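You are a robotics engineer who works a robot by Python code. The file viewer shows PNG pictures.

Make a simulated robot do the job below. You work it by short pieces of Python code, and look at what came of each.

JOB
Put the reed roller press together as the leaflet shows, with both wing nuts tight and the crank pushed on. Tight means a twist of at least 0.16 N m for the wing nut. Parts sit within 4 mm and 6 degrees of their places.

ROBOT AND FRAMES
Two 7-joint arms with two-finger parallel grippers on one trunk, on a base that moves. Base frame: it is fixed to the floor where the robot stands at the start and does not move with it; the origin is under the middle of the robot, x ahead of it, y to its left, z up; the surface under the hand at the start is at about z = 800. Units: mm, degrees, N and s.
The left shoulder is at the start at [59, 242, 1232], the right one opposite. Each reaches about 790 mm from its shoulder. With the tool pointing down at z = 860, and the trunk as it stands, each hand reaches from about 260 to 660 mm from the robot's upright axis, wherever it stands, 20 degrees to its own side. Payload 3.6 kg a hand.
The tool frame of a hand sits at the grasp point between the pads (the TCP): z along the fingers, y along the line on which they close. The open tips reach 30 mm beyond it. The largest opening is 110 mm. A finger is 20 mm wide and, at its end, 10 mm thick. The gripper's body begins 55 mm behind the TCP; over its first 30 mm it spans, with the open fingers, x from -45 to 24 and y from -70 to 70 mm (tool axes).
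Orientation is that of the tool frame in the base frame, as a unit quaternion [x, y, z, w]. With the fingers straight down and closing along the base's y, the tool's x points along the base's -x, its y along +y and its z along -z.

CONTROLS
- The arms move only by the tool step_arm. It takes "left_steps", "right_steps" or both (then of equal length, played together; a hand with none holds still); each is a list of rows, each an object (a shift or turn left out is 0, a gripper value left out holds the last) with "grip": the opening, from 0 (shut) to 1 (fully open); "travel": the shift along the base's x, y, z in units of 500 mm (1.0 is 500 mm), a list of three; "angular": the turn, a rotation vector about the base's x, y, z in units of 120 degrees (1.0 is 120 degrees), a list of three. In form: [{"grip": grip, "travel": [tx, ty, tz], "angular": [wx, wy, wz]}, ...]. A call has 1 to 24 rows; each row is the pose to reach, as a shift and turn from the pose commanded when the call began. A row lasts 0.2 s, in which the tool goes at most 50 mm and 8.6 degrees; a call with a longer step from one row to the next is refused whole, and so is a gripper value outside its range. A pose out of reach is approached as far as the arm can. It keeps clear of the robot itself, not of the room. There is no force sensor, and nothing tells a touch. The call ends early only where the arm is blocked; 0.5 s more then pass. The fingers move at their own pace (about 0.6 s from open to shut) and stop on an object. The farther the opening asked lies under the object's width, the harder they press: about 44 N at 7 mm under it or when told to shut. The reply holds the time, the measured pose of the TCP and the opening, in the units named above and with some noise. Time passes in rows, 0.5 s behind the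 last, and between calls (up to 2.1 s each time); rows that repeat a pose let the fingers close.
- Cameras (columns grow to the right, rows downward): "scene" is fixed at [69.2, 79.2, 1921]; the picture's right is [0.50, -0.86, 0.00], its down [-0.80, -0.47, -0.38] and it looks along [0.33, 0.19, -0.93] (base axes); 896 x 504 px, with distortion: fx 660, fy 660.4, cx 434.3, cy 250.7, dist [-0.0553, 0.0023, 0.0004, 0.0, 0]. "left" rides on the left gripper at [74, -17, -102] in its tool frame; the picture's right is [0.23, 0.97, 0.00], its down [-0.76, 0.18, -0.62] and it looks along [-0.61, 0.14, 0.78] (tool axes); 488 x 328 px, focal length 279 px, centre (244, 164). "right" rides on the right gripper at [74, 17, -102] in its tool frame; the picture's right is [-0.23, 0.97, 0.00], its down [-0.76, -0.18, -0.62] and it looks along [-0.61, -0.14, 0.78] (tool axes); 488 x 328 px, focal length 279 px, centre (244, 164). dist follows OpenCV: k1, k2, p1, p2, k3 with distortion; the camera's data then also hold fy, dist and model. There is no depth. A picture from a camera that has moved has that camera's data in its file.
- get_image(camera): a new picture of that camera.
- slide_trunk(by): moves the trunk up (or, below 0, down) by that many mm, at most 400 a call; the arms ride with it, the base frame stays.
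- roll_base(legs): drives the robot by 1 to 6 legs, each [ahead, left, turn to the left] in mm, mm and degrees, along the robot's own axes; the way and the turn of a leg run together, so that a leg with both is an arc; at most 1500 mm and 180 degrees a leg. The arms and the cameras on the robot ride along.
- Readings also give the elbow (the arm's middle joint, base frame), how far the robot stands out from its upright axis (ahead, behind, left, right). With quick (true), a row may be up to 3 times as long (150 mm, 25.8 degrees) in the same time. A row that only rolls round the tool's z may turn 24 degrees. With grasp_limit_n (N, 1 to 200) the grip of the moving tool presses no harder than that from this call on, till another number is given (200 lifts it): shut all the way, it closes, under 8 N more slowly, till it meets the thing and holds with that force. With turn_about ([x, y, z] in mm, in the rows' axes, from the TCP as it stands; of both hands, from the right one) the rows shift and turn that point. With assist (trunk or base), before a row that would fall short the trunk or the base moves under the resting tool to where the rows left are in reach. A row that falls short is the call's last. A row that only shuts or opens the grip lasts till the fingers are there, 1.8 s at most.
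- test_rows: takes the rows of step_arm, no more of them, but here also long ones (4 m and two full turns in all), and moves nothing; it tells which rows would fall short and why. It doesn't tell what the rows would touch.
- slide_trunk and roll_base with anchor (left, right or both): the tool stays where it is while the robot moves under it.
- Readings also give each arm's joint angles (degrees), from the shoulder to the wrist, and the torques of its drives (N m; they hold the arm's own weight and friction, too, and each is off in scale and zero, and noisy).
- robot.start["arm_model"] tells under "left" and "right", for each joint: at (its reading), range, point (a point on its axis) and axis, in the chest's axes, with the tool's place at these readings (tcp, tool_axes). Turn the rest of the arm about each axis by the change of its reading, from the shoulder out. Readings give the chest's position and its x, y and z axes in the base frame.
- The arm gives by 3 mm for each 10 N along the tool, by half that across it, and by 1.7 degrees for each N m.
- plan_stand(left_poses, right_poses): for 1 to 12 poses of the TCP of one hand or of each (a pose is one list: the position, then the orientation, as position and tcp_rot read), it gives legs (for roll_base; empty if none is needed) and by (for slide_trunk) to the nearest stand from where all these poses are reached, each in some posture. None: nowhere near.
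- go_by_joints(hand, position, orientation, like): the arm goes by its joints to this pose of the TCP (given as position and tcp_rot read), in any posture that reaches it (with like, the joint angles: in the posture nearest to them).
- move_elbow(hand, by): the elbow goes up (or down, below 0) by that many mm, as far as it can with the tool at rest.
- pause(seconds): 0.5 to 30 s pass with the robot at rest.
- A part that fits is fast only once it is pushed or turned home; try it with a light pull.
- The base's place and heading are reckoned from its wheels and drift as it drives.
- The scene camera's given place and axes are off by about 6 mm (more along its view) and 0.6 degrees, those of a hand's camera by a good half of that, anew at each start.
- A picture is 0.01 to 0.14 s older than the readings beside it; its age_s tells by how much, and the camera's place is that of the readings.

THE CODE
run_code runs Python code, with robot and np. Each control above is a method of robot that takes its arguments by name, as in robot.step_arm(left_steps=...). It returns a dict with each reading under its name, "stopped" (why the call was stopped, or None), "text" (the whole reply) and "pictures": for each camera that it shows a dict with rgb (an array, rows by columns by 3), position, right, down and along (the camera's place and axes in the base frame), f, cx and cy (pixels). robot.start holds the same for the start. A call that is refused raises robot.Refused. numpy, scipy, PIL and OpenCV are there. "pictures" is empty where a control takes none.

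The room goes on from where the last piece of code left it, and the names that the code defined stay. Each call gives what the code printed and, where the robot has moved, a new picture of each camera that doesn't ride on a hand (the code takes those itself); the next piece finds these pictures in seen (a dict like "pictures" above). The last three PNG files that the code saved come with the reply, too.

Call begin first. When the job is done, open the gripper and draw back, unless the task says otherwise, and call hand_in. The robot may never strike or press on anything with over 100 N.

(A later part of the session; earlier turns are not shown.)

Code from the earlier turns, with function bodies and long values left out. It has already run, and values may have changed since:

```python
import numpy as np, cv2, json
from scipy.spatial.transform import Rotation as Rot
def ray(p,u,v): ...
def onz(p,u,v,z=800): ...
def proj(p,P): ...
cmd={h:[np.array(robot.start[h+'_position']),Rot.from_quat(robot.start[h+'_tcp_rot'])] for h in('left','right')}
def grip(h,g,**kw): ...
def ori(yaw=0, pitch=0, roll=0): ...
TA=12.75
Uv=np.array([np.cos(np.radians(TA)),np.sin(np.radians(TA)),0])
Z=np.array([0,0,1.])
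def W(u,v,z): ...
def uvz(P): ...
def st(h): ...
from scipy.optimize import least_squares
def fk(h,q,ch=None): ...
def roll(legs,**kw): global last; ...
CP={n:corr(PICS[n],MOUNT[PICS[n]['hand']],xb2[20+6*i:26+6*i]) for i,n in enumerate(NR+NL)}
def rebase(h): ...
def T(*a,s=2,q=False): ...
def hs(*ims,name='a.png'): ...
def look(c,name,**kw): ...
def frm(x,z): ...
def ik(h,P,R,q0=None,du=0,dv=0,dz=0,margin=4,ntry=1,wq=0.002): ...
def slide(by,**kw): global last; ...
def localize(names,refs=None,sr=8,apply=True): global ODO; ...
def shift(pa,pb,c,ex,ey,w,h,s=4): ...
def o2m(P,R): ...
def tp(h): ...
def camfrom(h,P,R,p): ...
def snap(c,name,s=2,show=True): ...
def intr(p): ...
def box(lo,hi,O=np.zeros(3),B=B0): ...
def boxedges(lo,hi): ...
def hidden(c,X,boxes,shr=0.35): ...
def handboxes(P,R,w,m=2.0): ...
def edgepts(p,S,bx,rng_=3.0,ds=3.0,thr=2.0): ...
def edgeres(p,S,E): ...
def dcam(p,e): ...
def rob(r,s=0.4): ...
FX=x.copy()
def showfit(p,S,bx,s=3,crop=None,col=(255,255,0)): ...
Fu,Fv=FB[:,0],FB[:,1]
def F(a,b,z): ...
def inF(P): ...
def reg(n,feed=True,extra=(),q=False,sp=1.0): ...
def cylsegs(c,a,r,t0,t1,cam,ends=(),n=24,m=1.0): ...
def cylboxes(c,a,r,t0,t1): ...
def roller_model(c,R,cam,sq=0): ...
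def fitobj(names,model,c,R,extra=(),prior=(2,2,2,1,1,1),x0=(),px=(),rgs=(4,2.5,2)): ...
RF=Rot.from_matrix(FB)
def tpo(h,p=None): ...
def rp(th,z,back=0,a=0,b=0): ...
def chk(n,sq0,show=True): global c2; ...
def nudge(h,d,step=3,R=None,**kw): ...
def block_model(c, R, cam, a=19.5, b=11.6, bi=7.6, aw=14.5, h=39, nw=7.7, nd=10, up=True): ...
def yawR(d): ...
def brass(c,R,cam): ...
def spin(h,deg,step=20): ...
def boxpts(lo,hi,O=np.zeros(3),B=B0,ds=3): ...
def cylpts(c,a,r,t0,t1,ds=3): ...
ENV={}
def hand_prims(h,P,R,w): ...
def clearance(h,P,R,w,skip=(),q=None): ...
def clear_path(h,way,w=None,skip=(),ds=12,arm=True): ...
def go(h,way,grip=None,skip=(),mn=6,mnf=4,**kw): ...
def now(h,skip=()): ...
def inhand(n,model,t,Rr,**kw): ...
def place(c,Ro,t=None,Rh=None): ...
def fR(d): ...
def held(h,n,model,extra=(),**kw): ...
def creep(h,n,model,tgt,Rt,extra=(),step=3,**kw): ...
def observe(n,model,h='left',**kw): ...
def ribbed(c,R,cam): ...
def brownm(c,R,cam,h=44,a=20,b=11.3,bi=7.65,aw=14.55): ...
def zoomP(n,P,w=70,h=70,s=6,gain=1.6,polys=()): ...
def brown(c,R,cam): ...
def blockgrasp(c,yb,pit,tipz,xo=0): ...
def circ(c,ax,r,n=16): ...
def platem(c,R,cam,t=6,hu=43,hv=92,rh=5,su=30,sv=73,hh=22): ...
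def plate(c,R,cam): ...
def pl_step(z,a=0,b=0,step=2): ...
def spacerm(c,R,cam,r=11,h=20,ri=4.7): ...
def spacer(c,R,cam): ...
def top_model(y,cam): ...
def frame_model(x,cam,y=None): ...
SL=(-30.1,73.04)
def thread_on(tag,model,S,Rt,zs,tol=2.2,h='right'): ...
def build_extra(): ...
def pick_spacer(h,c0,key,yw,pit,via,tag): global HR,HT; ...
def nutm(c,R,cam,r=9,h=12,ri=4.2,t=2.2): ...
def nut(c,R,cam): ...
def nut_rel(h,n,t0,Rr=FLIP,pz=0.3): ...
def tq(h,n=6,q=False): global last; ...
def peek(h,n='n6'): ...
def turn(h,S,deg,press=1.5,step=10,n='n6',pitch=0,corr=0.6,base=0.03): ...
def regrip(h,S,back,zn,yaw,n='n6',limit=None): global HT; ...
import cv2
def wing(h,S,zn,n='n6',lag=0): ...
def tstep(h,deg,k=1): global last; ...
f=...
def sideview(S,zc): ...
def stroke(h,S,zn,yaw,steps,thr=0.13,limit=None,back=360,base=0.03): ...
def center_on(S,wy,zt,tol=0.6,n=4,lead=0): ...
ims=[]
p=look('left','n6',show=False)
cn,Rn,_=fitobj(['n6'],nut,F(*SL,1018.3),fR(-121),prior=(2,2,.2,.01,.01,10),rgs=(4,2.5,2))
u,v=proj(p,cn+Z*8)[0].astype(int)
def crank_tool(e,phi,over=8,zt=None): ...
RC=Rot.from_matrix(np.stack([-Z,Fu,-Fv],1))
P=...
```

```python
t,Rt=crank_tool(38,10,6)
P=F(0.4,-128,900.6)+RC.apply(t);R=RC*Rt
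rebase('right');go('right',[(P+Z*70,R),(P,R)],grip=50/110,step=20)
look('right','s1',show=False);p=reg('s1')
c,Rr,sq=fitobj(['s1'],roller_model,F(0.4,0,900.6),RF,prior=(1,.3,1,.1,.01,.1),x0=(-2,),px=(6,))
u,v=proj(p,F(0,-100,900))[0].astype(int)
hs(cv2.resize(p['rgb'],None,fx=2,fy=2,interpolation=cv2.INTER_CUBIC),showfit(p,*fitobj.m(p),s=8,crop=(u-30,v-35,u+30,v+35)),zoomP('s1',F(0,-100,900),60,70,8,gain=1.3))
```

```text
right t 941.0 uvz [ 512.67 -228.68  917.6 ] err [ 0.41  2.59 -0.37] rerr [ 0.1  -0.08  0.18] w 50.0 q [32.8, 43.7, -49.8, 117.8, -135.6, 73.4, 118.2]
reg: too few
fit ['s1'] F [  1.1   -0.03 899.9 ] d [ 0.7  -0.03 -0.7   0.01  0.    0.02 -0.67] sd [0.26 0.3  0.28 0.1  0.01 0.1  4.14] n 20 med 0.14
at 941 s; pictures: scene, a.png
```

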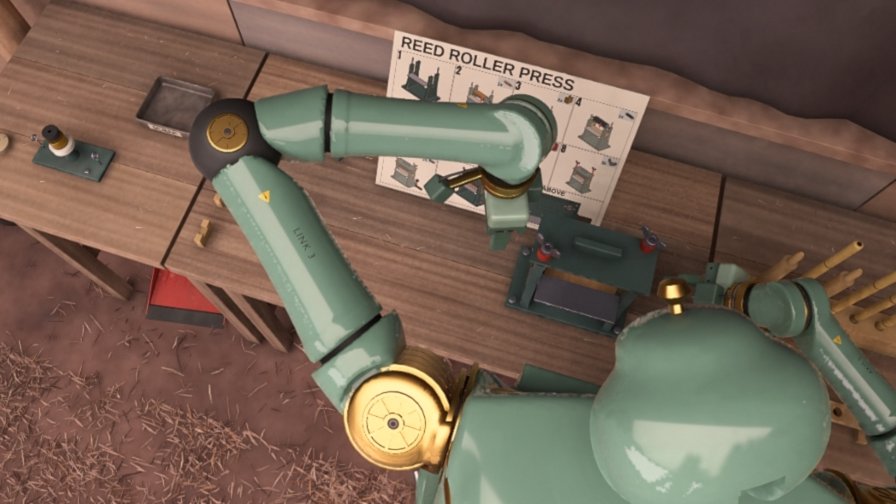

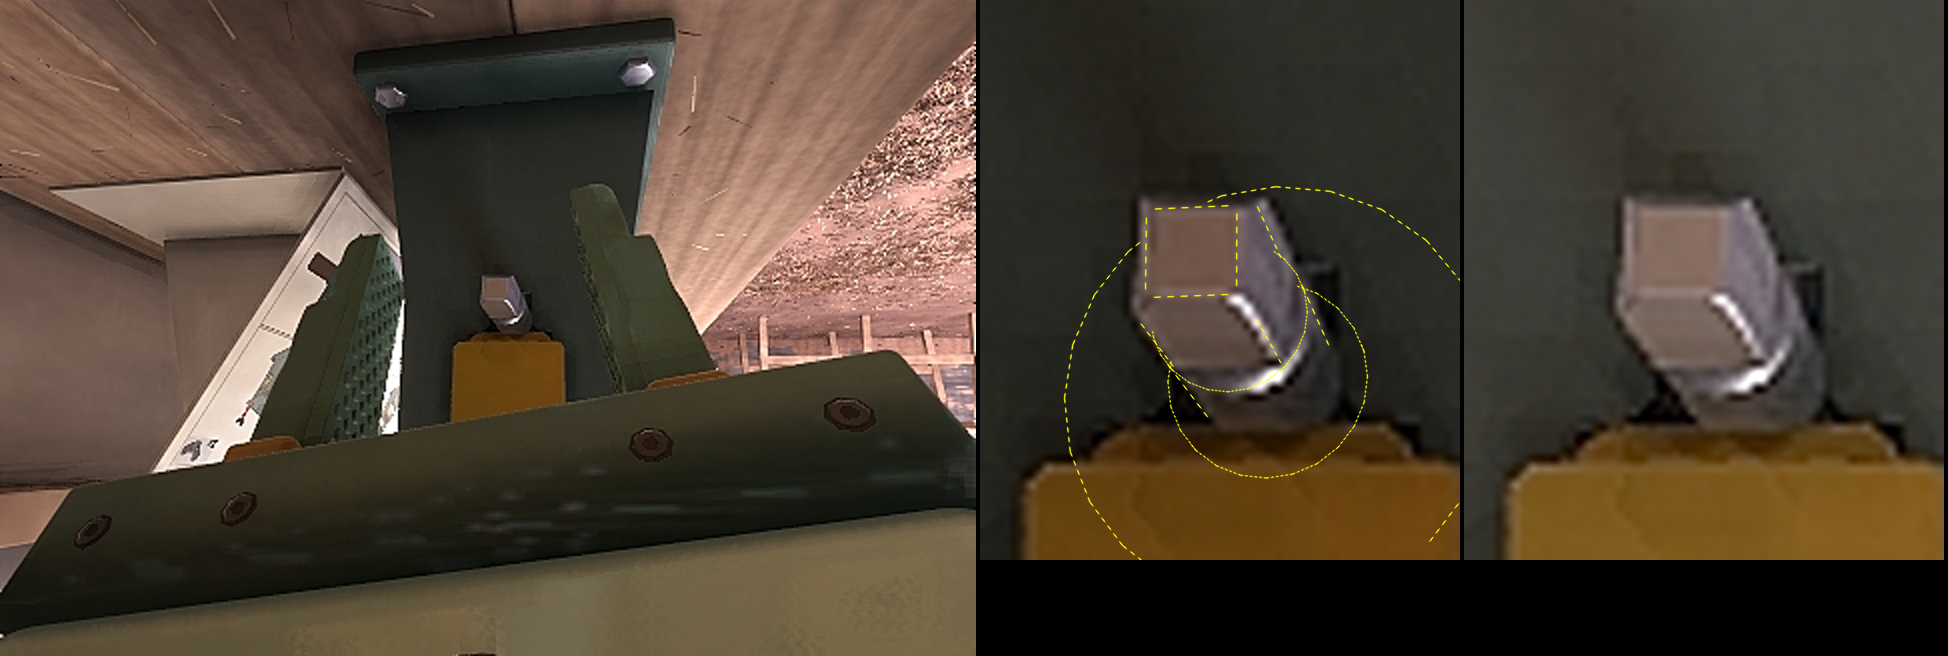

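```python
print(FX)
go('right',[(P+Fv*28,R)],step=10)
look('right','s2',show=False)
go('right',[(P+Fv*8-Fu*35+Z*20,R)],step=10)
look('right','s3',show=False)
for n in('s1','s2','s3'):
    c,Rr,sq=fitobj([n],roller_model,F(0.4,0,900.6),RF,prior=(1.5,.3,1.5,.01,.01,.01),x0=(-2,),px=(6,))
hs(*[cv2.resize(CP[n]['rgb'],None,fx=2,fy=2,interpolation=cv2.INTER_CUBIC) for n in('s2','s3')])
```

```text
[ 515.63  -74.94   -0.26  980.47   72.93    6.8    15.17   41.79  908.17    7.75  893.41   30.11   73.04 1026.      3.78   28.6   921.5 ]
  closest ('fing', (17.7, 'lower', 2))
right t 942.5 uvz [ 514.19 -202.47  919.2 ] err [1.81 0.81 1.23] rerr [ 0.1  -0.08  0.18] w 50.0 q [34.5, 39.3, -52.0, 117.1, -140.1, 75.3, 121.2]
  closest ('fing', (9.2, 'lower', 1))
right t 944.4 uvz [ 477.48 -221.54  938.1 ] err [0.19 1.58 0.13] rerr [ 0.1  -0.08  0.18] w 50.0 q [30.8, 45.4, -49.6, 127.1, -140.7, 76.2, 124.8]
fit ['s1'] F [  1.18  -0.01 899.83] d [ 0.78 -0.01 -0.77 -0.    0.    0.   -0.76] sd [0.2  0.3  0.22 0.01 0.01 0.01 4.09] n 20 med 0.13
fit ['s2'] F [  1.72  -0.03 899.82] d [ 1.32 -0.03 -0.78  0.    0.    0.    2.51] sd [0.16 0.3  0.18 0.01 0.01 0.01 3.51] n 25 med 0.19
fit ['s3'] F [  1.42  -0.04 899.51] d [ 1.02 -0.04 -1.09  0.    0.    0.   -1.87] sd [0.32 0.3  0.36 0.01 0.01 0.01 5.15] n 7 med 0.23
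at 945 s; pictures: scene, a.png
```

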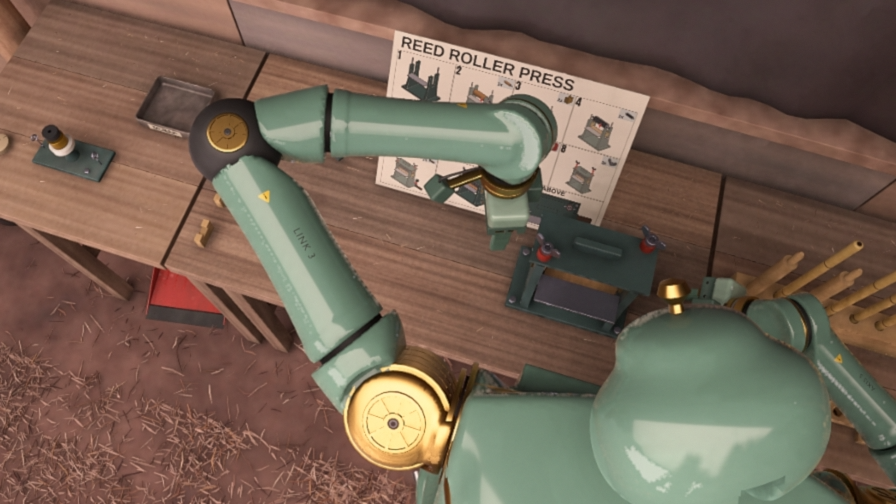

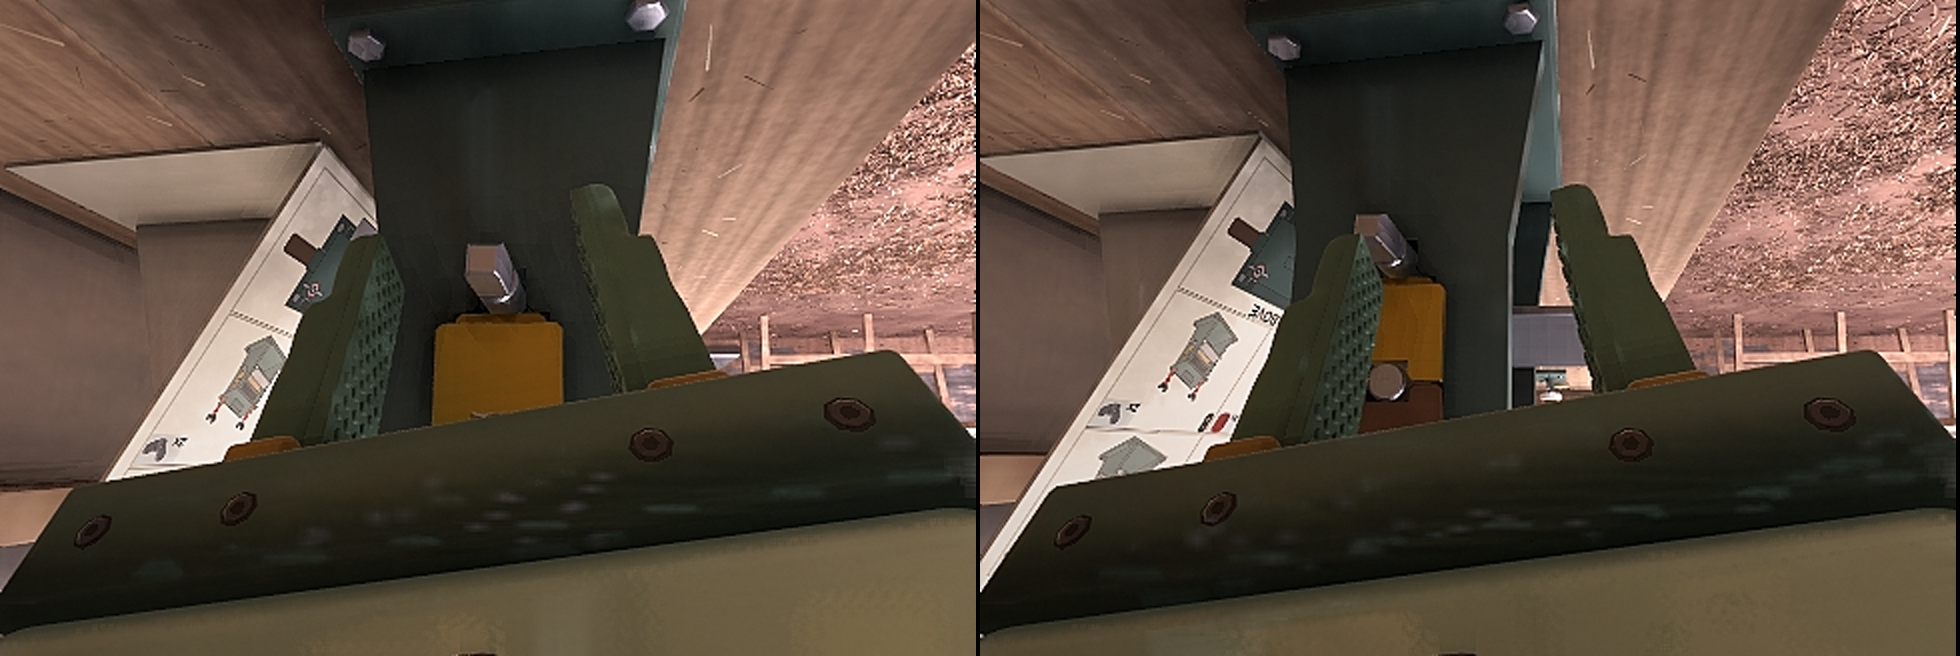

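```python
for n in('s1','s2','s3'):
    c,Rr,sq=fitobj([n],roller_model,F(0.4,0,900.6),RF,prior=(1.5,.1,1.5,.01,.01,.01),x0=(-1,),px=(2,))
    p=CP[n];d=F(0.4,0,900.6)-c;p['position']=p['position']+d;p['tcp']=p['tcp']+d
def onb(n,u,v,b):
    o,d=ray(CP[n],(u+.5)/2-.5,(v+.5)/2-.5);return inF(o+d*((F(0,b,0)-o)@Fv)/(d@Fv))
for a in [('s1',387,115,-79.7),('s1',654,90,-79.7),('s3',530,235,-79.7),('s2',365,70,-79.7),('s2',665,40,-79.7)]: print(a,onb(*a))
print('flange',inF(T('s1',453,343,'s2',435,324,q=True)),inF(T('s1',564,341,'s2',562,322,'s3',464,284,q=True)))
print('foot',[inF(onz(CP['s1'],u/2,v/2,800.6)) for u,v in((357,54),(671,18))])
print('bolts',inF(T('s1',391,95,'s2',367,44,'s3',304,46,q=True)),inF(T('s1',637,71,'s2',648,13,'s3',540,18,q=True)))
```

```text
fit ['s1'] F [  1.17  -0.   899.83] d [ 0.77 -0.   -0.77 -0.    0.    0.   -0.86] sd [0.19 0.1  0.21 0.01 0.01 0.01 1.88] n 20 med 0.14
fit ['s2'] F [  1.77  -0.   899.82] d [ 1.37 -0.   -0.78 -0.    0.    0.   -0.26] sd [0.15 0.1  0.16 0.01 0.01 0.01 1.85] n 26 med 0.24
fit ['s3'] F [  1.47  -0.   899.5 ] d [ 1.07 -0.   -1.1   0.   -0.    0.   -1.04] sd [0.29 0.1  0.3  0.01 0.01 0.01 1.95] n 7 med 0.09
('s1', 387, 115, -79.7) [ 53.37 -79.7  813.8 ]
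('s1', 654, 90, -79.7) [-55.76 -79.7  813.22]
('s3', 530, 235, -79.7) [-43.39 -79.7  894.2 ]
('s2', 365, 70, -79.7) [ 53.05 -79.7  813.15]
('s2', 665, 40, -79.7) [-55.79 -79.7  813.65]
flange [ 18.18 -90.8  914.63] [-20.45 -84.6  913.38]
foot [array([  58.51, -101.13,  800.6 ]), array([ -59.93, -101.83,  800.6 ])]
bolts [ 45.59 -95.67 816.05] [-48.28 -95.81 816.05]
at 945 s; pictures: none, as the robot has not moved
```

```python
def side_model(x,cam):
    aL,aR,kL,kR,fL,fR_,zf,bf,bo,oL,oR,zo=x;b=-79.7
    S=[((aL+(kL-aL)*t0,b,813.5+80*t0),(aL+(kL-aL)*t1,b,813.5+80*t1)) for t0,t1 in((0.08,0.9),)]
    S+=[((aR+(kR-aR)*t0,b,813.5+80*t0),(aR+(kR-aR)*t1,b,813.5+80*t1)) for t0,t1 in((0.08,0.9),)]
    S+=[((fL,bf,zf+3),(fL,bf,zf+24)),((fR_,bf,zf+3),(fR_,bf,zf+24)),((fL-3,bf,zf),(fR_+3,bf,zf))]
    S+=[((oL-3,bo,800.8),(oR+3,bo,800.8)),((oR,bo,802),(oR,bo,zo-1)),((oL,bo,802),(oL,bo,zo-1)),((oL,bo+3,zo),(oL,b-3,zo)),((aL-14,b,zo),(aR+14,b,zo))]
    return np.array([[F(*p) for p in s] for s in S])
SX=np.array([53.3,-55.7,41,-43.3,18.5,-20.4,913.5,-85,-101.5,58.5,-60,813.5]);x0=SX.copy();names=['s1','s2','s3'];es=np.zeros((3,6))
rb=lambda cam:roller_model(F(0.4,0,900.6),RF,cam,-1)
def allm(x,cam):
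    S,bx=rb(cam);return np.vstack([side_model(x,cam),S[-8:]]),bx
for rg in(4,3,2):
    E=[edgepts(dcam(CP[n],es[i]),*allm(SX,CP[n]['position']),rg,ds=2.5,thr=1.5) for i,n in enumerate(names)]
    def f(y):
        x=y[:12];e=y[12:].reshape(3,6);f.r=np.concatenate([edgeres(dcam(CP[n],e[i]),allm(x,CP[n]['position'])[0],E[i]) for i,n in enumerate(names)])
        return np.r_[rob(f.r),(x-x0)/np.array([2,2,2,2,2,2,2,1,2,2,2,2]),(e/[.5,.5,.5,.07,.07,.07]).ravel()]
    s=least_squares(f,np.r_[SX,es.ravel()]);SX=s.x[:12];es=s.x[12:].reshape(3,6)
f(s.x);print(SX,es,np.median(np.abs(f.r)),len(f.r))
hs(*[showfit(dcam(CP[n],es[i]),*allm(SX,CP[n]['position']),s=3,crop=(140,0,350,230)) for i,n in enumerate(names)])
```

```text
[  54.1   -55.7    41.22  -42.95   19.6   -20.48  913.09  -84.96 -103.34   58.15  -60.64  812.63] [[-0.15 -0.27  0.13 -0.01 -0.01  0.01]
 [-0.05  0.22 -0.1   0.01 -0.01  0.  ]
 [-0.07 -0.02 -0.07 -0.01 -0.    0.02]] 0.1380937857784007 510
at 945 s; pictures: a.png
```

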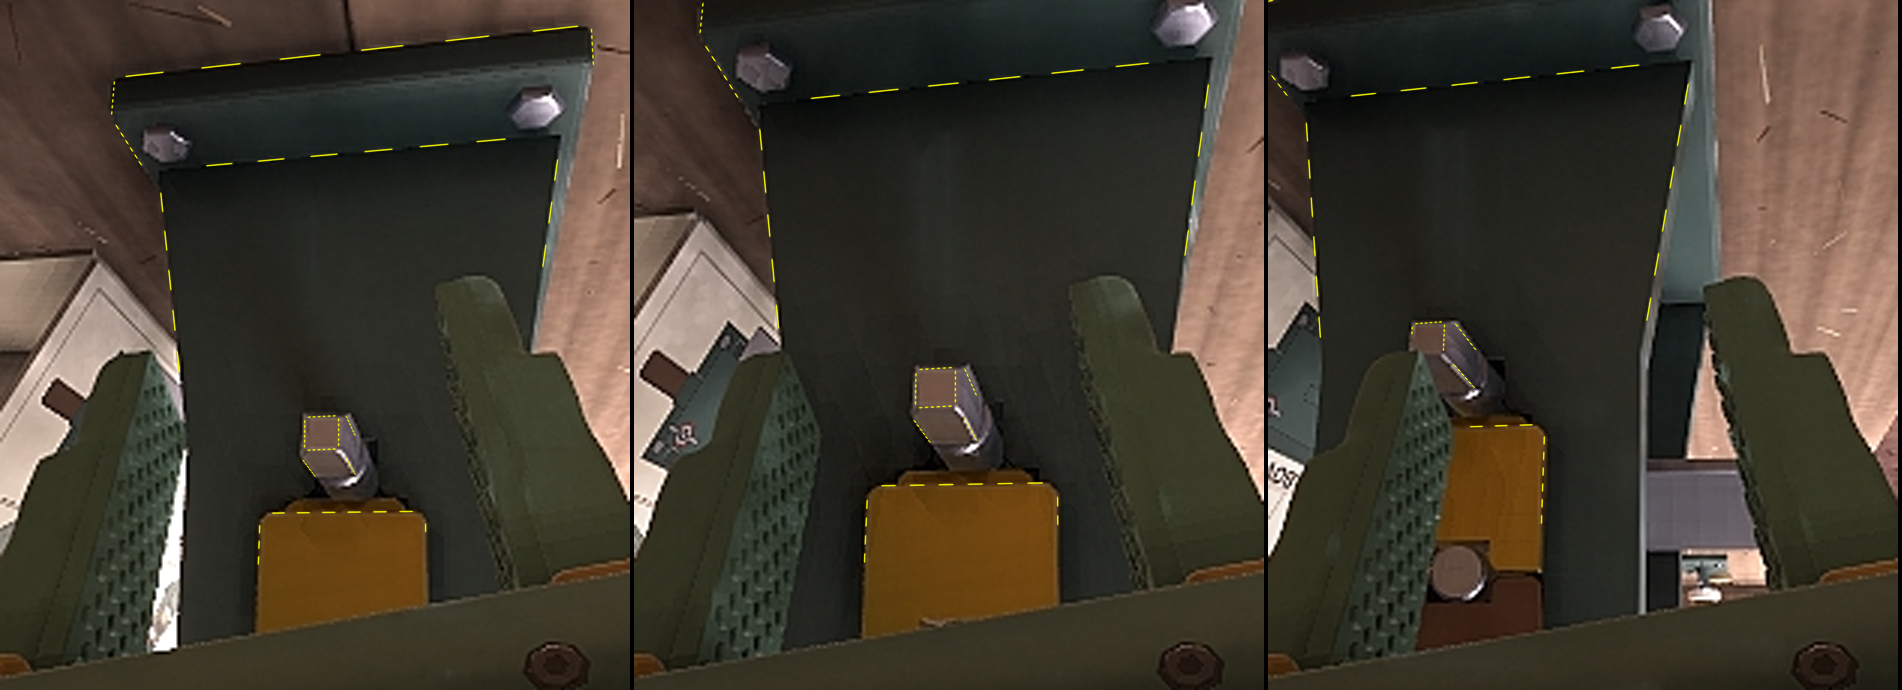

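```python
REFS={n:dcam(CP[n],es[i]) for i,n in enumerate(names)}
rebase('right');P1,R1=cmd['right']
go('right',[(P1-Fv*25+Z*60,None),(W(460,-270,1090),ori(TA-270,10))],step=25)
go('right',[(W(460,-270,1125),ori(TA-200)),(W(460,-270,1125),ori(TA-130))],grip=1.0)
go('right',[(W(460,-270,1125),ori(TA-60)),(W(460,-270,1125),ori(TA-10))])
now('left');now('right')
roll([[0,420,0]])
KF={h:None for h in('left','right')}
rebase('left');rebase('right');st('left');st('right')
look('right','la',show=False)
go('right',[(W(490,170,1105),ori(TA+15))])
look('right','lc',show=False)
localize(['la','lc'])
```

```text
right t 946.8 uvz [ 461.88 -269.17 1091.2 ] err [1.88 0.83 1.2 ] rerr [-0.12 -0.04 -0.04] w 50.0 q [74.3, 43.2, -59.4, 132.8, -135.5, 127.5, 129.9]
right t 951.2 uvz [ 462.22 -269.04 1127.3 ] err [2.22 0.96 2.3 ] rerr [-0.11 -0.04  0.18] w 109.6 q [104.2, 41.4, -84.7, 129.5, -116.7, 116.0, -0.2]
right t 954.9 uvz [ 462.29 -268.75 1127.5 ] err [2.29 1.25 2.5 ] rerr [-0.13 -0.09 -0.  ] w 109.6 q [114.6, 41.3, -95.9, 129.5, -107.6, 104.4, -116.1]
{'body': (139.4, 'nutL'), 'back': (169.1, 'nutL'), 'fing': (73.1, 'nutL'), 'cam': (207.7, 'nutL'), 'wrist': (191.1, 'nutL'), 'arm': (231.4, 'nutL')} [ 362.78  347.71 1337.8 ]
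{'body': (114.1, 'rack'), 'back': (131.0, 'rack'), 'fing': (82.9, 'nutR'), 'cam': (221.6, 'nutR'), 'wrist': (179.6, 'rack'), 'arm': (180.7, 'rack')} [ 416.17 -554.11 1329.2 ]
None [56.8, 314.8, 12.5] [124.87 294.5    0.  ] [409.0, 306.0, 546.0, 491.0]
left t 958.0 uvz [ 473.57  502.47 1126.3 ] err [ 0.28  1.58 -0.02] rerr [-0.07  0.11 -0.05] w 62.1 q [124.1, 54.1, -107.6, 131.1, 137.4, -101.1, 35.1]
right t 958.0 uvz [ 463.95  150.93 1124.2 ] err [ 0.98  1.31 -0.52] rerr [0.04 0.03 0.  ] w 109.6 q [114.6, 41.3, -95.9, 129.5, -107.6, 104.4, -115.9]
right t 960.6 uvz [ 490.66  173.39 1107.1 ] err [0.66 3.39 2.1 ] rerr [-0.22 -0.23 -0.09] w 109.6 q [113.6, 36.0, -99.6, 123.3, -108.3, 100.2, -140.8]
odo [-3.83 -2.32 -0.07] was [-1.05 -2.02 -0.  ] n 728 med 0.22 inl 0.95
   la 387 [-3.54 -2.53 -0.01]
   lc 341 [-3.96 -2.13 -0.25]
at 961 s; pictures: scene
```

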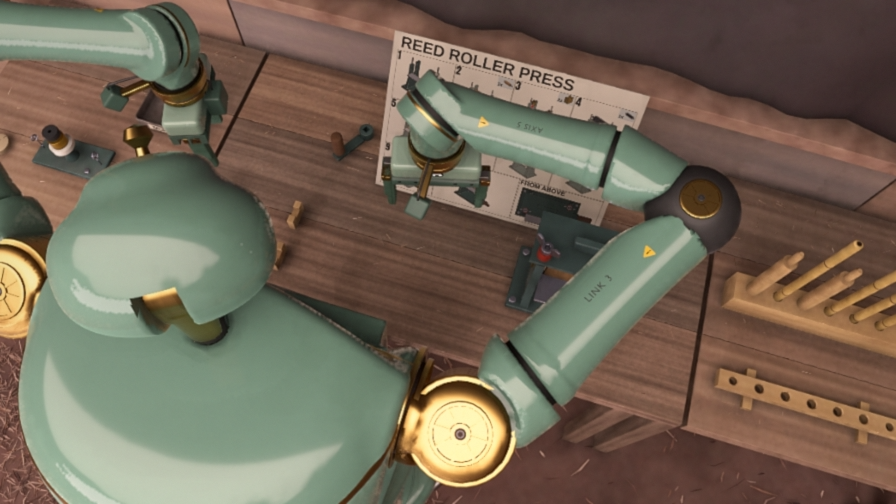

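```python
t,Rt=crank_tool(38,10,6)
for (u,v) in((490,300),(520,290),(520,240)):
  for az in(30,50,70,90):
    Rc=yawR(az);P=W(u,v,800.6)+Rc.apply(t);R=Rc*Rt
    for dz in(0,-70):
        r=ik('right',P,R,q0=[80,30,-80,110,-130,100,-40],dz=dz)[0]
        cl=clearance('right',P,R,40,skip=('crank',),q=r[1] if dz==0 else None)
        print(u,v,az,dz,r[0].round(1),r[1].round(),r[2].round(),{k:v_ for k,v_ in cl.items() if v_[0]<60})
```

```text
490 300 30 0 28.1 [ -22.  -19.   -9.  109. -160.   52.  -80.] [ 68. 159. 976.] {'body': (26.8, 'table'), 'back': (42.9, 'table'), 'fing': (2.0, 'table')}
490 300 30 -70 46.8 [ -24.  -16.  -12.  121. -160.   58.  -76.] [ 59. 144. 904.] {'body': (26.8, 'table'), 'back': (42.9, 'table'), 'fing': (2.0, 'table')}
490 300 50 0 2.1 [   4.   21.  -40.  110. -160.   53.  -38.] [193. -40. 949.] {'body': (26.8, 'table'), 'back': (42.9, 'table'), 'fing': (2.0, 'table')}
490 300 50 -70 10.3 [  16.   30.  -49.  121. -160.   58.  -22.] [248. -87. 906.] {'body': (26.8, 'table'), 'back': (42.9, 'table'), 'fing': (2.0, 'table')}
490 300 70 0 0.0 [  42.   37.  -81.  103. -124.   31.  -35.] [ 339. -112. 1035.] {'body': (26.8, 'table'), 'back': (42.9, 'table'), 'fing': (2.0, 'table'), 'arm': (10.4, 'top')}
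490 300 70 -70 0.0 [  46.   40.  -78.  115. -131.   40.  -26.] [ 349. -129.  986.] {'body': (26.8, 'table'), 'back': (42.9, 'table'), 'fing': (2.0, 'table')}
490 300 90 0 0.0 [ 44.  32. -76.  91. -99.  51. -81.] [ 358.  -89. 1033.] {'body': (26.8, 'table'), 'back': (42.9, 'table'), 'fing': (2.0, 'table'), 'arm': (-22.6, 'top')}
490 300 90 -70 0.0 [  45.   35.  -69.  103. -107.   60.  -71.] [ 359. -104.  975.] {'body': (26.8, 'table'), 'back': (42.9, 'table'), 'fing': (2.0, 'table')}
520 290 30 0 28.3 [ -14.   -9.  -13.  107. -160.   51.  -67.] [104. 108. 949.] {'body': (26.8, 'table'), 'back': (42.9, 'table'), 'fing': (2.0, 'table')}
520 290 30 -70 44.5 [  -4.   11.  -25.  118. -160.   56.  -41.] [153.   4. 870.] {'body': (26.8, 'table'), 'back': (42.9, 'table'), 'fing': (2.0, 'table')}
520 290 50 0 0.0 [  21.   31.  -58.  106. -157.   42.  -16.] [268. -87. 982.] {'body': (26.8, 'table'), 'back': (42.9, 'table'), 'fing': (2.0, 'table'), 'arm': (46.7, 'tray')}
520 290 50 -70 1.5 [  22.   32.  -52.  118. -160.   56.  -17.] [275. -94. 918.] {'body': (26.8, 'table'), 'back': (42.9, 'table'), 'fing': (2.0, 'table')}
520 290 70 0 0.0 [  47.   36.  -84.   97. -111.   29.  -43.] [ 358. -111. 1049.] {'body': (26.8, 'table'), 'back': (42.9, 'table'), 'fing': (2.0, 'table'), 'arm': (-15.7, 'top')}
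520 290 70 -70 0.0 [  48.   40.  -77.  109. -121.   40.  -34.] [ 359. -128.  994.] {'body': (26.8, 'table'), 'back': (42.9, 'table'), 'fing': (2.0, 'table')}
520 290 90 0 0.0 [  42.   29.  -68.   85. -101.   60.  -89.] [ 357.  -77. 1025.] {'body': (22.0, 'leaf'), 'back': (32.9, 'leaf'), 'fing': (2.0, 'table'), 'arm': (-30.4, 'top')}
520 290 90 -70 0.0 [  47.   34.  -67.   97. -103.   63.  -77.] [369. -99. 980.] {'body': (22.0, 'leaf'), 'back': (32.9, 'leaf'), 'fing': (2.0, 'table')}
520 240 30 0 18.5 [ -12.    4.  -15.  111. -160.   53.  -55.] [113.  40. 942.] {'body': (26.8, 'table'), 'back': (42.9, 'table'), 'fing': (2.0, 'table')}
520 240 30 -70 31.5 [  -4.   20.  -23.  122. -160.   58.  -34.] [156. -43. 881.] {'body': (26.8, 'table'), 'back': (42.9, 'table'), 'fing': (2.0, 'table')}
520 240 50 0 0.0 [  25.   41.  -63.  108. -150.   34.  -12.] [ 274. -134. 1015.] {'body': (26.8, 'table'), 'back': (42.9, 'table'), 'fing': (2.0, 'table'), 'wrist': (41.8, 'top'), 'arm': (23.7, 'tray')}
520 240 50 -70 0.0 [  30.   46.  -62.  121. -153.   44.   -6.] [ 289. -153.  968.] {'body': (26.8, 'table'), 'back': (42.9, 'table'), 'fing': (2.0, 'table'), 'wrist': (41.8, 'top')}
520 240 70 0 0.0 [  38.   42.  -72.   99. -105.   36.  -60.] [ 320. -138. 1043.] {'body': (26.8, 'table'), 'back': (42.9, 'table'), 'fing': (2.0, 'table'), 'wrist': (10.7, 'brassL'), 'arm': (-20.4, 'cheeks')}
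520 240 70 -70 0.0 [  51.   49.  -81.  111. -108.   35.  -43.] [ 345. -163. 1022.] {'body': (26.8, 'table'), 'back': (42.9, 'table'), 'fing': (2.0, 'table'), 'wrist': (10.7, 'brassL')}
520 240 90 0 0.0 [ 52.  38. -84.  86. -80.  50. -96.] [ 373. -118. 1070.] {'body': (21.8, 'leaf'), 'back': (32.8, 'leaf'), 'fing': (2.0, 'table'), 'wrist': (12.0, 'brassL'), 'arm': (-53.8, 'top')}
520 240 90 -70 0.0 [ 53.  43. -76.  98. -89.  57. -84.] [ 367. -139. 1016.] {'body': (21.8, 'leaf'), 'back': (32.8, 'leaf'), 'fing': (2.0, 'table'), 'wrist': (12.0, 'brassL')}
at 961 s; pictures: none, as the robot has not moved
```

```python
def armclear(h,q,du,dv,dz):
    pts=fk(h,q)[2]+W(du,dv,dz);best=(999,'')
    L=[(pts[3]+(pts[5]-pts[3])*t,62-12*t) for t in np.linspace(0,1,8)]+[(pts[1]+(pts[3]-pts[1])*t,65) for t in np.linspace(0.3,1,5)]
    for c,r in L:
        if c@Uv>341-r: best=min(best,(round(c[2]-r-800.6),'table'))
        for n,X in ENV.items(): best=min(best,(round(np.sqrt(((X-c)**2).sum(1).min())-r),n))
    return best
for (u,v) in((510,350),):
  for az in(20,40,60):
    Rc=yawR(az);P=W(u,v,800.6)+Rc.apply(t);R=Rc*Rt
    for du,dv in((-80,60),(-80,160),(-160,60),(-160,160),(0,140)):
        r=ik('right',P,R,q0=[40,35,-80,100,-130,40,-40],du=du,dv=dv)[0]
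        cl=clearance('right',P,R,40,skip=('crank',))
        print(u,v,az,du,dv,r[0].round(1),r[1].round(),r[2].round(),armclear('right',r[1],du,dv,0),{k:v_ for k,v_ in cl.items() if v_[0]<60 and v_[1]!='table'})
```

```text
510 350 20 -80 60 38.1 [  -6.  -19.   -5.   95. -160.   44.  -69.] [ 71. 217. 954.] (53, 'table') {}
510 350 20 -80 160 20.9 [  -2.    8.  -13.  104. -160.   50.  -43.] [ 85. 177. 937.] (78, 'table') {}
510 350 20 -160 60 32.5 [  28.   13.  -44.   80. -160.   39.  -10.] [156.  61. 971.] (85, 'table') {}
510 350 20 -160 160 12.9 [  20.   20.  -33.   89. -160.   44.  -17.] [116. 118. 965.] (90, 'table') {}
510 350 20 0 140 21.9 [ -21.  -18.    1.  114. -160.   55.  -76.] [ 71. 287. 970.] (71, 'table') {}
510 350 40 -80 60 3.3 [  19.   20.  -45.   96. -160.   47.  -22.] [190.  26. 961.] (94, 'table') {}
510 350 40 -80 160 0.0 [  26.   41.  -56.  101. -145.   32.  -12.] [ 203.   25. 1019.] (95, 'table') {}
510 350 40 -160 60 0.0 [  40.   21.  -62.   79. -146.   35.  -12.] [ 201.   24. 1008.] (95, 'table') {}
510 350 40 -160 160 0.0 [  41.   35.  -63.   83. -124.   29.  -25.] [ 185.   53. 1035.] (95, 'table') {}
510 350 40 0 140 0.0 [   4.   36.  -41.  114. -160.   42.  -17.] [195.  24. 985.] (95, 'table') {}
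510 350 60 -80 60 0.0 [  42.   30.  -71.   88. -118.   34.  -41.] [ 275.  -21. 1026.] (73, 'nutL') {}
510 350 60 -80 160 0.0 [ 41.  43. -69.  90. -95.  34. -63.] [ 249.   18. 1053.] (92, 'nutL') {}
510 350 60 -160 60 0.0 [  47.   20.  -63.   66. -104.   43.  -65.] [ 228.   30. 1029.] (95, 'table') {}
510 350 60 -160 160 0.0 [ 45.  31. -59.  69. -93.  48. -80.] [ 207.   72. 1040.] (95, 'table') {}
510 350 60 0 140 0.0 [  34.   49.  -72.  106. -119.   27.  -37.] [ 294.  -24. 1053.] (61, 'nutL') {}
at 961 s; pictures: none, as the robot has not moved
```

```python
hub=T('c1',335,223,'c2',1487-980,235);hnd=T('c1',397,168,'c2',1348-980,178)
def crankm(c,R,cam,rh=12,hh=20,L=66,aw=8,at=8,Le=76,rk=10,hk=66,sq=5.2):
    B=R.as_matrix();a=B[:,2];S=cylsegs(c,a,rh,0,hh,cam,((hh-.3,rh-.1),),m=1.5);bx=cylboxes(c,a,rh,0,hh)
    k=c+B[:,0]*L;S+=cylsegs(k,a,rk,at+8,hk-8,cam,(),m=0);bx+=cylboxes(k,a,rk,at,hk)
    cc=(cam-c)@B
    for s in(1,-1):
        zz=0.5 if cc[1]*s>aw else at-.4
        S.append((c+B@[rh+2,s*aw,zz],c+B@[Le-2,s*aw,zz]))
        S+=[(c+B@[s*sq,-sq+1,hh],c+B@[s*sq,sq-1,hh]),(c+B@[-sq+1,s*sq,hh],c+B@[sq-1,s*sq,hh])]
    zz=0.5 if cc[0]>Le else at-.4
    S.append((c+B@[Le,-aw+1,zz],c+B@[Le,aw-1,zz]))
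    bx.append(box([0,-aw+.5,0.6],[Le-.5,aw-.5,at-1],c,B))
    return np.array(S),bx
d=hnd-hub;az0=np.degrees(np.arctan2(d[1],d[0]))-TA;print(az0,np.hypot(d[0],d[1]))
cc=hub.copy();cc[2]=800.6
CX=np.array([12,21,65,8,8,75,10,66,5.2])
cc,Rcr,CX=fitobj(['c1','c2'],crankm,cc,yawR(az0),prior=(2,2,.1,.01,.01,3),x0=CX,px=(1,2,2,1.5,2,3,1.5,.1,1));print(uvz(cc),Rcr.as_euler('zyx',degrees=True)[0]-TA,CX)
ims=[]
for n in('c1','c2'):
    p=CP[n];u,v=proj(p,cc+Rcr.apply([35,0,20]))[0].astype(int);ims.append(showfit(p,*fitobj.m(p),s=6,crop=(u-65,v-55,u+65,v+55)))
hs(*ims)
```

```text
uvz [717.77 378.14 817.01] [0.79, 0.79]
uvz [658.89 411.29 861.22] [0.33, 0.33]
150.6146411810551 67.57534076402754
fit ['c1', 'c2'] F [200.29 453.63 800.6 ] d [ 0.2  -0.36 -0.    0.   -0.   -0.4  13.72 18.01 66.82  7.53  9.1  75.13  9.9  66.    4.68] sd [0.22 0.22 0.1  0.01 0.01 0.23 0.13 0.5  0.34 0.19 0.86 0.43 0.16 0.1  0.2 ] n 146 med 0.22
[717.97 377.77 800.6 ] 150.21040124219996 [13.72 18.01 66.82  7.53  9.1  75.13  9.9  66.    4.68]
at 961 s; pictures: a.png
```

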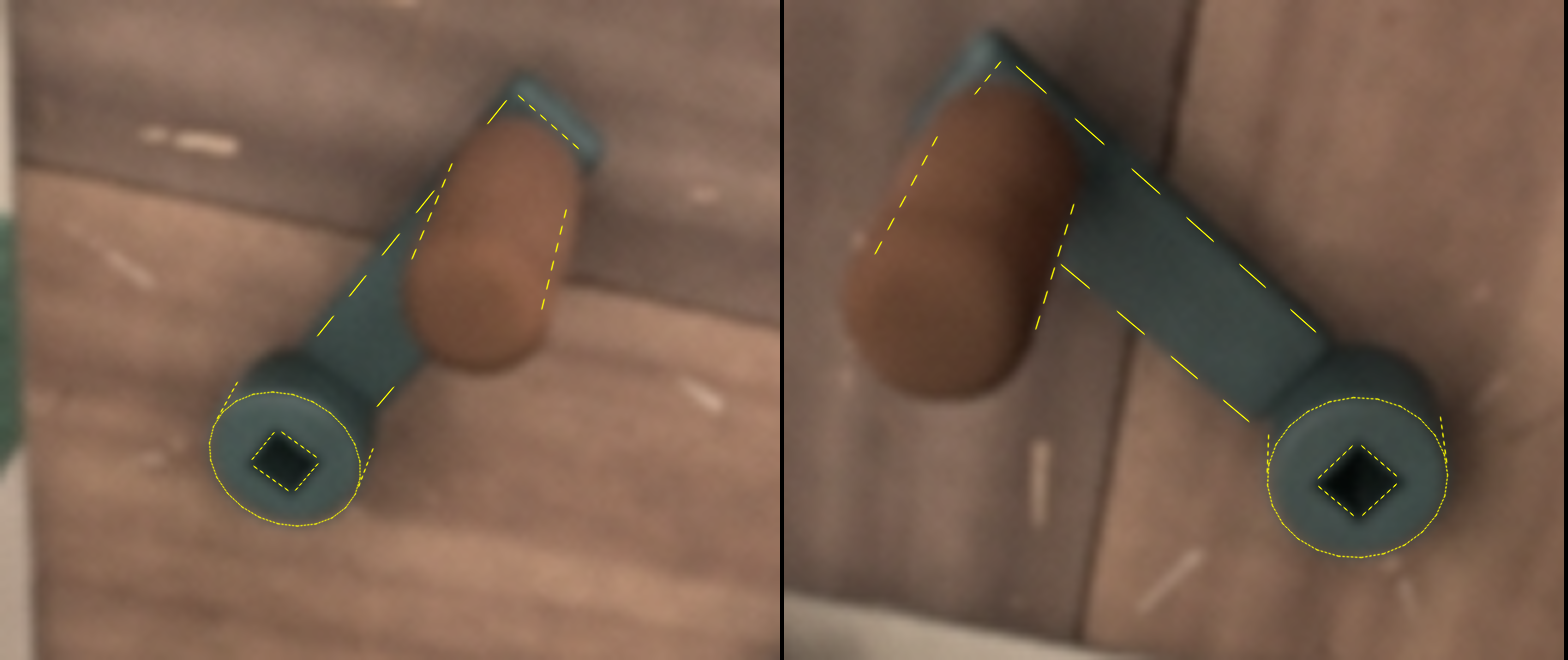

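```python
hk=W(658.9,411.6,800.6)
rebase('left');go('left',[(W(600,440,1020),ori(TA-90)),(hk+Z*125,ori(TA-90))],grip=48/110,step=30)
look('left','c3',show=False)
CXp=CX.copy();CXp[2]=68;CXp[6]=11
cc,Rcr,CX=fitobj(['c3'],crankm,cc,Rcr,prior=(2,2,.1,.01,.01,2),x0=CXp,px=(.3,.3,1,.5,.5,2,1,.1,.3));print(uvz(cc),uvz(cc+Rcr.apply([CX[2],0,0])),CX)
p=CP['c3'];hs(showfit(p,*fitobj.m(p),s=3))
```

```text
left t 963.7 uvz [659.21 413.92 927.8 ] err [0.31 2.32 2.2 ] rerr [0.25 0.05 0.  ] w 48.0 q [87.4, 21.8, -101.6, 75.3, 111.9, -88.2, -9.1]
fit ['c3'] F [198.95 453.52 800.6 ] d [-1.34 -0.1   0.    0.   -0.   -0.29 13.61 18.06 68.65  9.08  9.27 76.03 10.88 66.    4.68] sd [0.35 0.29 0.1  0.01 0.01 0.32 0.22 0.29 0.45 0.13 0.49 0.48 0.14 0.1  0.3 ] n 68 med 0.2
[716.63 377.67 800.6 ] [657.22 412.08 800.6 ] [13.61 18.06 68.65  9.08  9.27 76.03 10.88 66.    4.68]
at 964 s; pictures: scene, a.png
```

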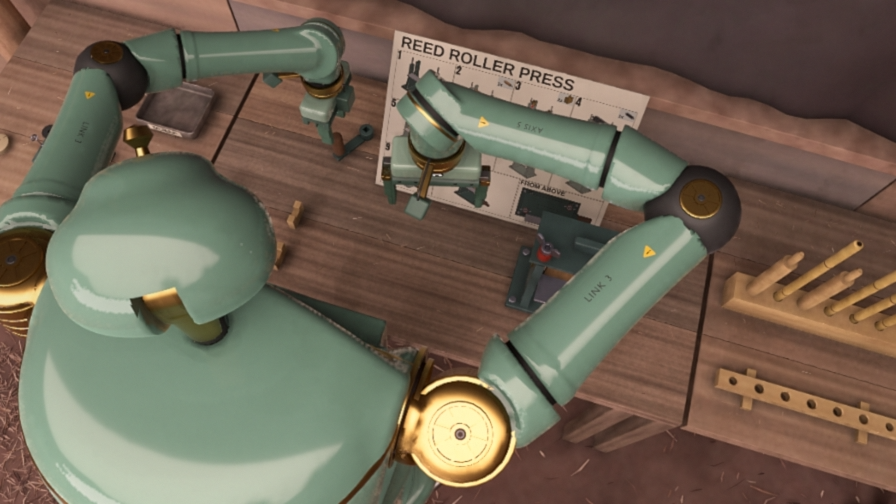

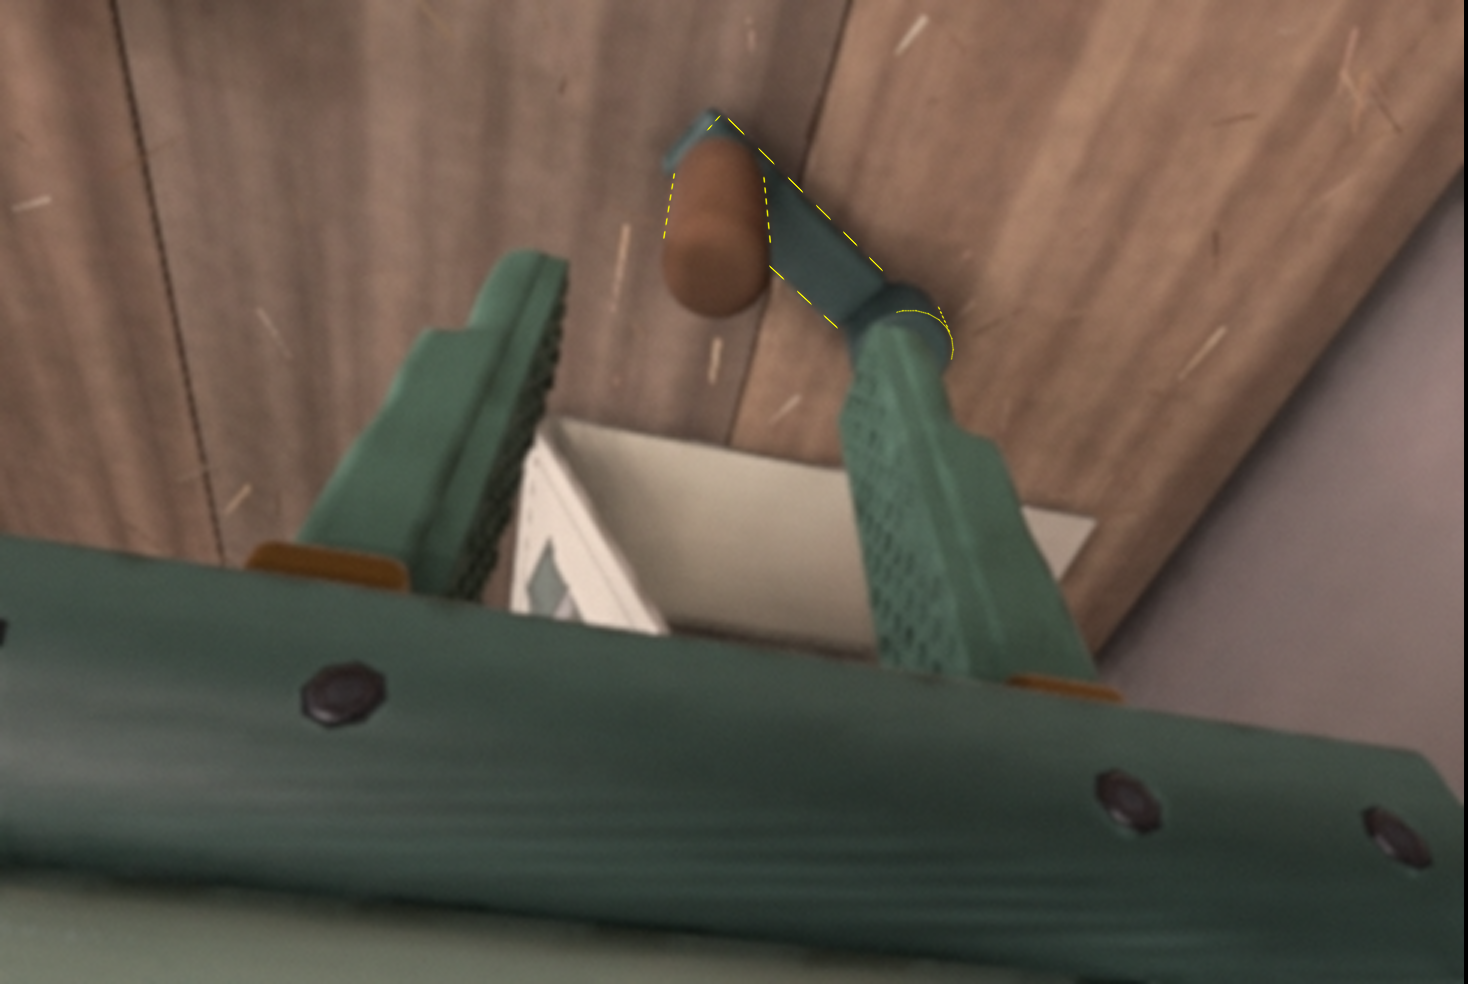

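```python
azn=Rcr.as_euler('zyx',degrees=True)[0]-TA
for hubuv in((500,335),(505,325),(490,330)):
    Rc=yawR(60);ch=W(*hubuv,800.6);kk=ch+Rc.apply([68.6,0,46.5])
    print(hubuv,uvz(kk),clearance('left',kk,ori(TA-90+60-azn),40,skip=('crank',)))
    P=ch+Rc.apply(t);R=Rc*Rt;r=ik('right',P,R,q0=[40,35,-80,100,-130,40,-40],du=-80,dv=130)[0];print('   ',r[0].round(1),r[1].round(),armclear('right',r[1],-80,130,0),clearance('right',P,R,45,skip=('crank',)))
hk=cc+Rcr.apply([CX[2],0,0])
rebase('left');go('left',[(hk+Z*90,ori(TA-90)),(hk+Z*46.5,ori(TA-90))],step=12,skip=('crank',))
look('left','c4',show=False);p=CP['c4']
c_,R_,x_=fitobj(['c4'],crankm,cc,Rcr,prior=(2,2,.1,.01,.01,2),x0=CX,px=[.1]*9);print(p['R'].inv().apply(c_+R_.apply([CX[2],0,0])-p['tcp']))
hs(showfit(p,*fitobj.m(p),s=2))
```

```text
(500, 335) [534.3  394.41 847.1 ] {'body': (70.1, 'cradle'), 'back': (100.1, 'cradle'), 'fing': (5.3, 'cradle'), 'cam': (82.1, 'leaf'), 'wrist': (120.0, 'cradle')}
    0.0 [  37.   42.  -65.   93. -103.   35.  -58.] (87, 'top') {'body': (26.8, 'table'), 'back': (42.9, 'table'), 'fing': (2.0, 'table'), 'cam': (127.3, 'table'), 'wrist': (70.7, 'table')}
(505, 325) [539.3  384.41 847.1 ] {'body': (70.1, 'cradle'), 'back': (99.7, 'leaf'), 'fing': (12.7, 'cradle'), 'cam': (72.1, 'leaf'), 'wrist': (121.4, 'leaf')}
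    0.0 [  37.   42.  -64.   91. -101.   37.  -61.] (79, 'top') {'body': (26.8, 'table'), 'back': (42.9, 'table'), 'fing': (2.0, 'table'), 'cam': (127.3, 'table'), 'wrist': (70.7, 'table')}
(490, 330) [524.3  389.41 847.1 ] {'body': (70.1, 'cradle'), 'back': (100.1, 'cradle'), 'fing': (8.3, 'cradle'), 'cam': (85.1, 'leaf'), 'wrist': (121.3, 'cradle')}
    0.0 [  36.   44.  -66.   95. -104.   34.  -56.] (88, 'top') {'body': (26.8, 'table'), 'back': (42.9, 'table'), 'fing': (2.0, 'table'), 'cam': (127.3, 'table'), 'wrist': (70.7, 'table')}
  closest ('fing', (16.5, 'table', 6))
left t 965.9 uvz [661.68 413.98 846.6 ] err [ 4.45  1.9  -0.5 ] rerr [-0.41 -0.04  0.07] w 48.0 q [77.8, 18.1, -101.1, 65.1, 103.9, -80.1, -16.6]
fit ['c4'] F [199.63 455.27 800.59] d [ 0.69  1.75 -0.01  0.   -0.    1.32 13.61 18.06 68.67  9.06  9.25 76.01 10.8  66.    4.68] sd [0.29 0.38 0.1  0.01 0.01 0.46 0.1  0.1  0.09 0.09 0.1  0.09 0.06 0.1  0.1 ] n 69 med 0.25
[-0.78 -0.11 45.52]
at 966 s; pictures: scene, a.png
```

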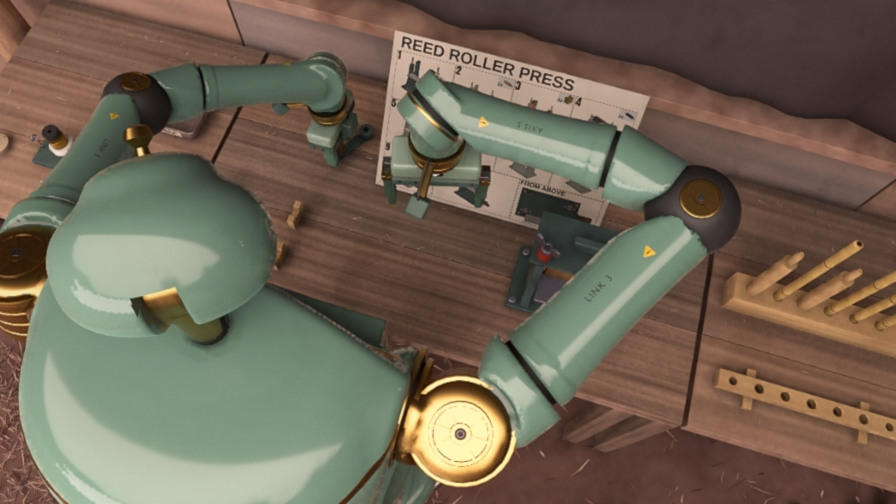

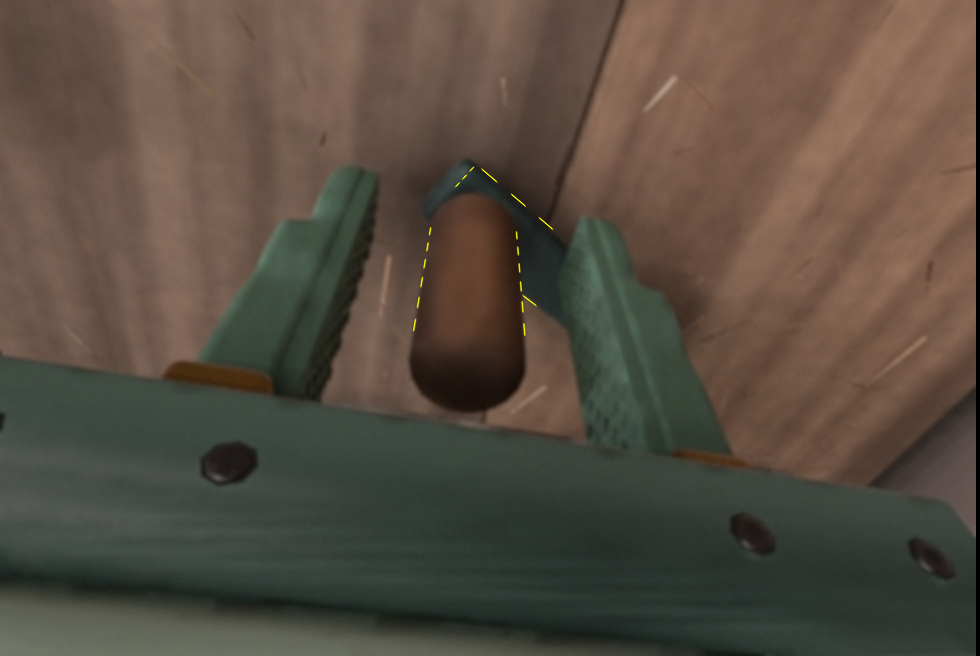

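```python
rebase('right');go('right',[(W(470,125,1115),ori(TA+0))])
grip('left',0.0);ENV_crank=ENV.pop('crank')
look('left','c5',show=False);zg=tp('left')[0][2];print(zg)
rebase('left');nudge('left',[-4,0,22],step=8)
look('left','c6',show=False)
hs(*[cv2.resize(CP[n]['rgb'][40:240,150:350],None,fx=3,fy=3,interpolation=cv2.INTER_CUBIC) for n in('c5','c6')])
```

```text
right t 967.3 uvz [ 473.28  127.39 1115.4 ] err [3.28 2.39 0.4 ] rerr [ 0.46 -0.05 -0.12] w 109.6 q [115.0, 46.2, -99.1, 129.8, -108.4, 102.5, -130.2]
left t 967.9 uvz [659.96 415.9  846.2 ] err [ 2.74  3.82 -0.9 ] rerr [-0.41 -0.04  0.07] w 20.9 q [77.8, 18.1, -101.2, 65.2, 103.8, -80.2, -16.3]
846.9006579559758
left t 969.4 uvz [657.65 415.2  868.9 ] err [ 4.91  2.17 -0.  ] rerr [-0.11 -0.02  0.11] w 20.9 q [81.1, 19.8, -102.9, 69.6, 106.1, -81.2, -13.7]
at 970 s; pictures: scene, a.png
```

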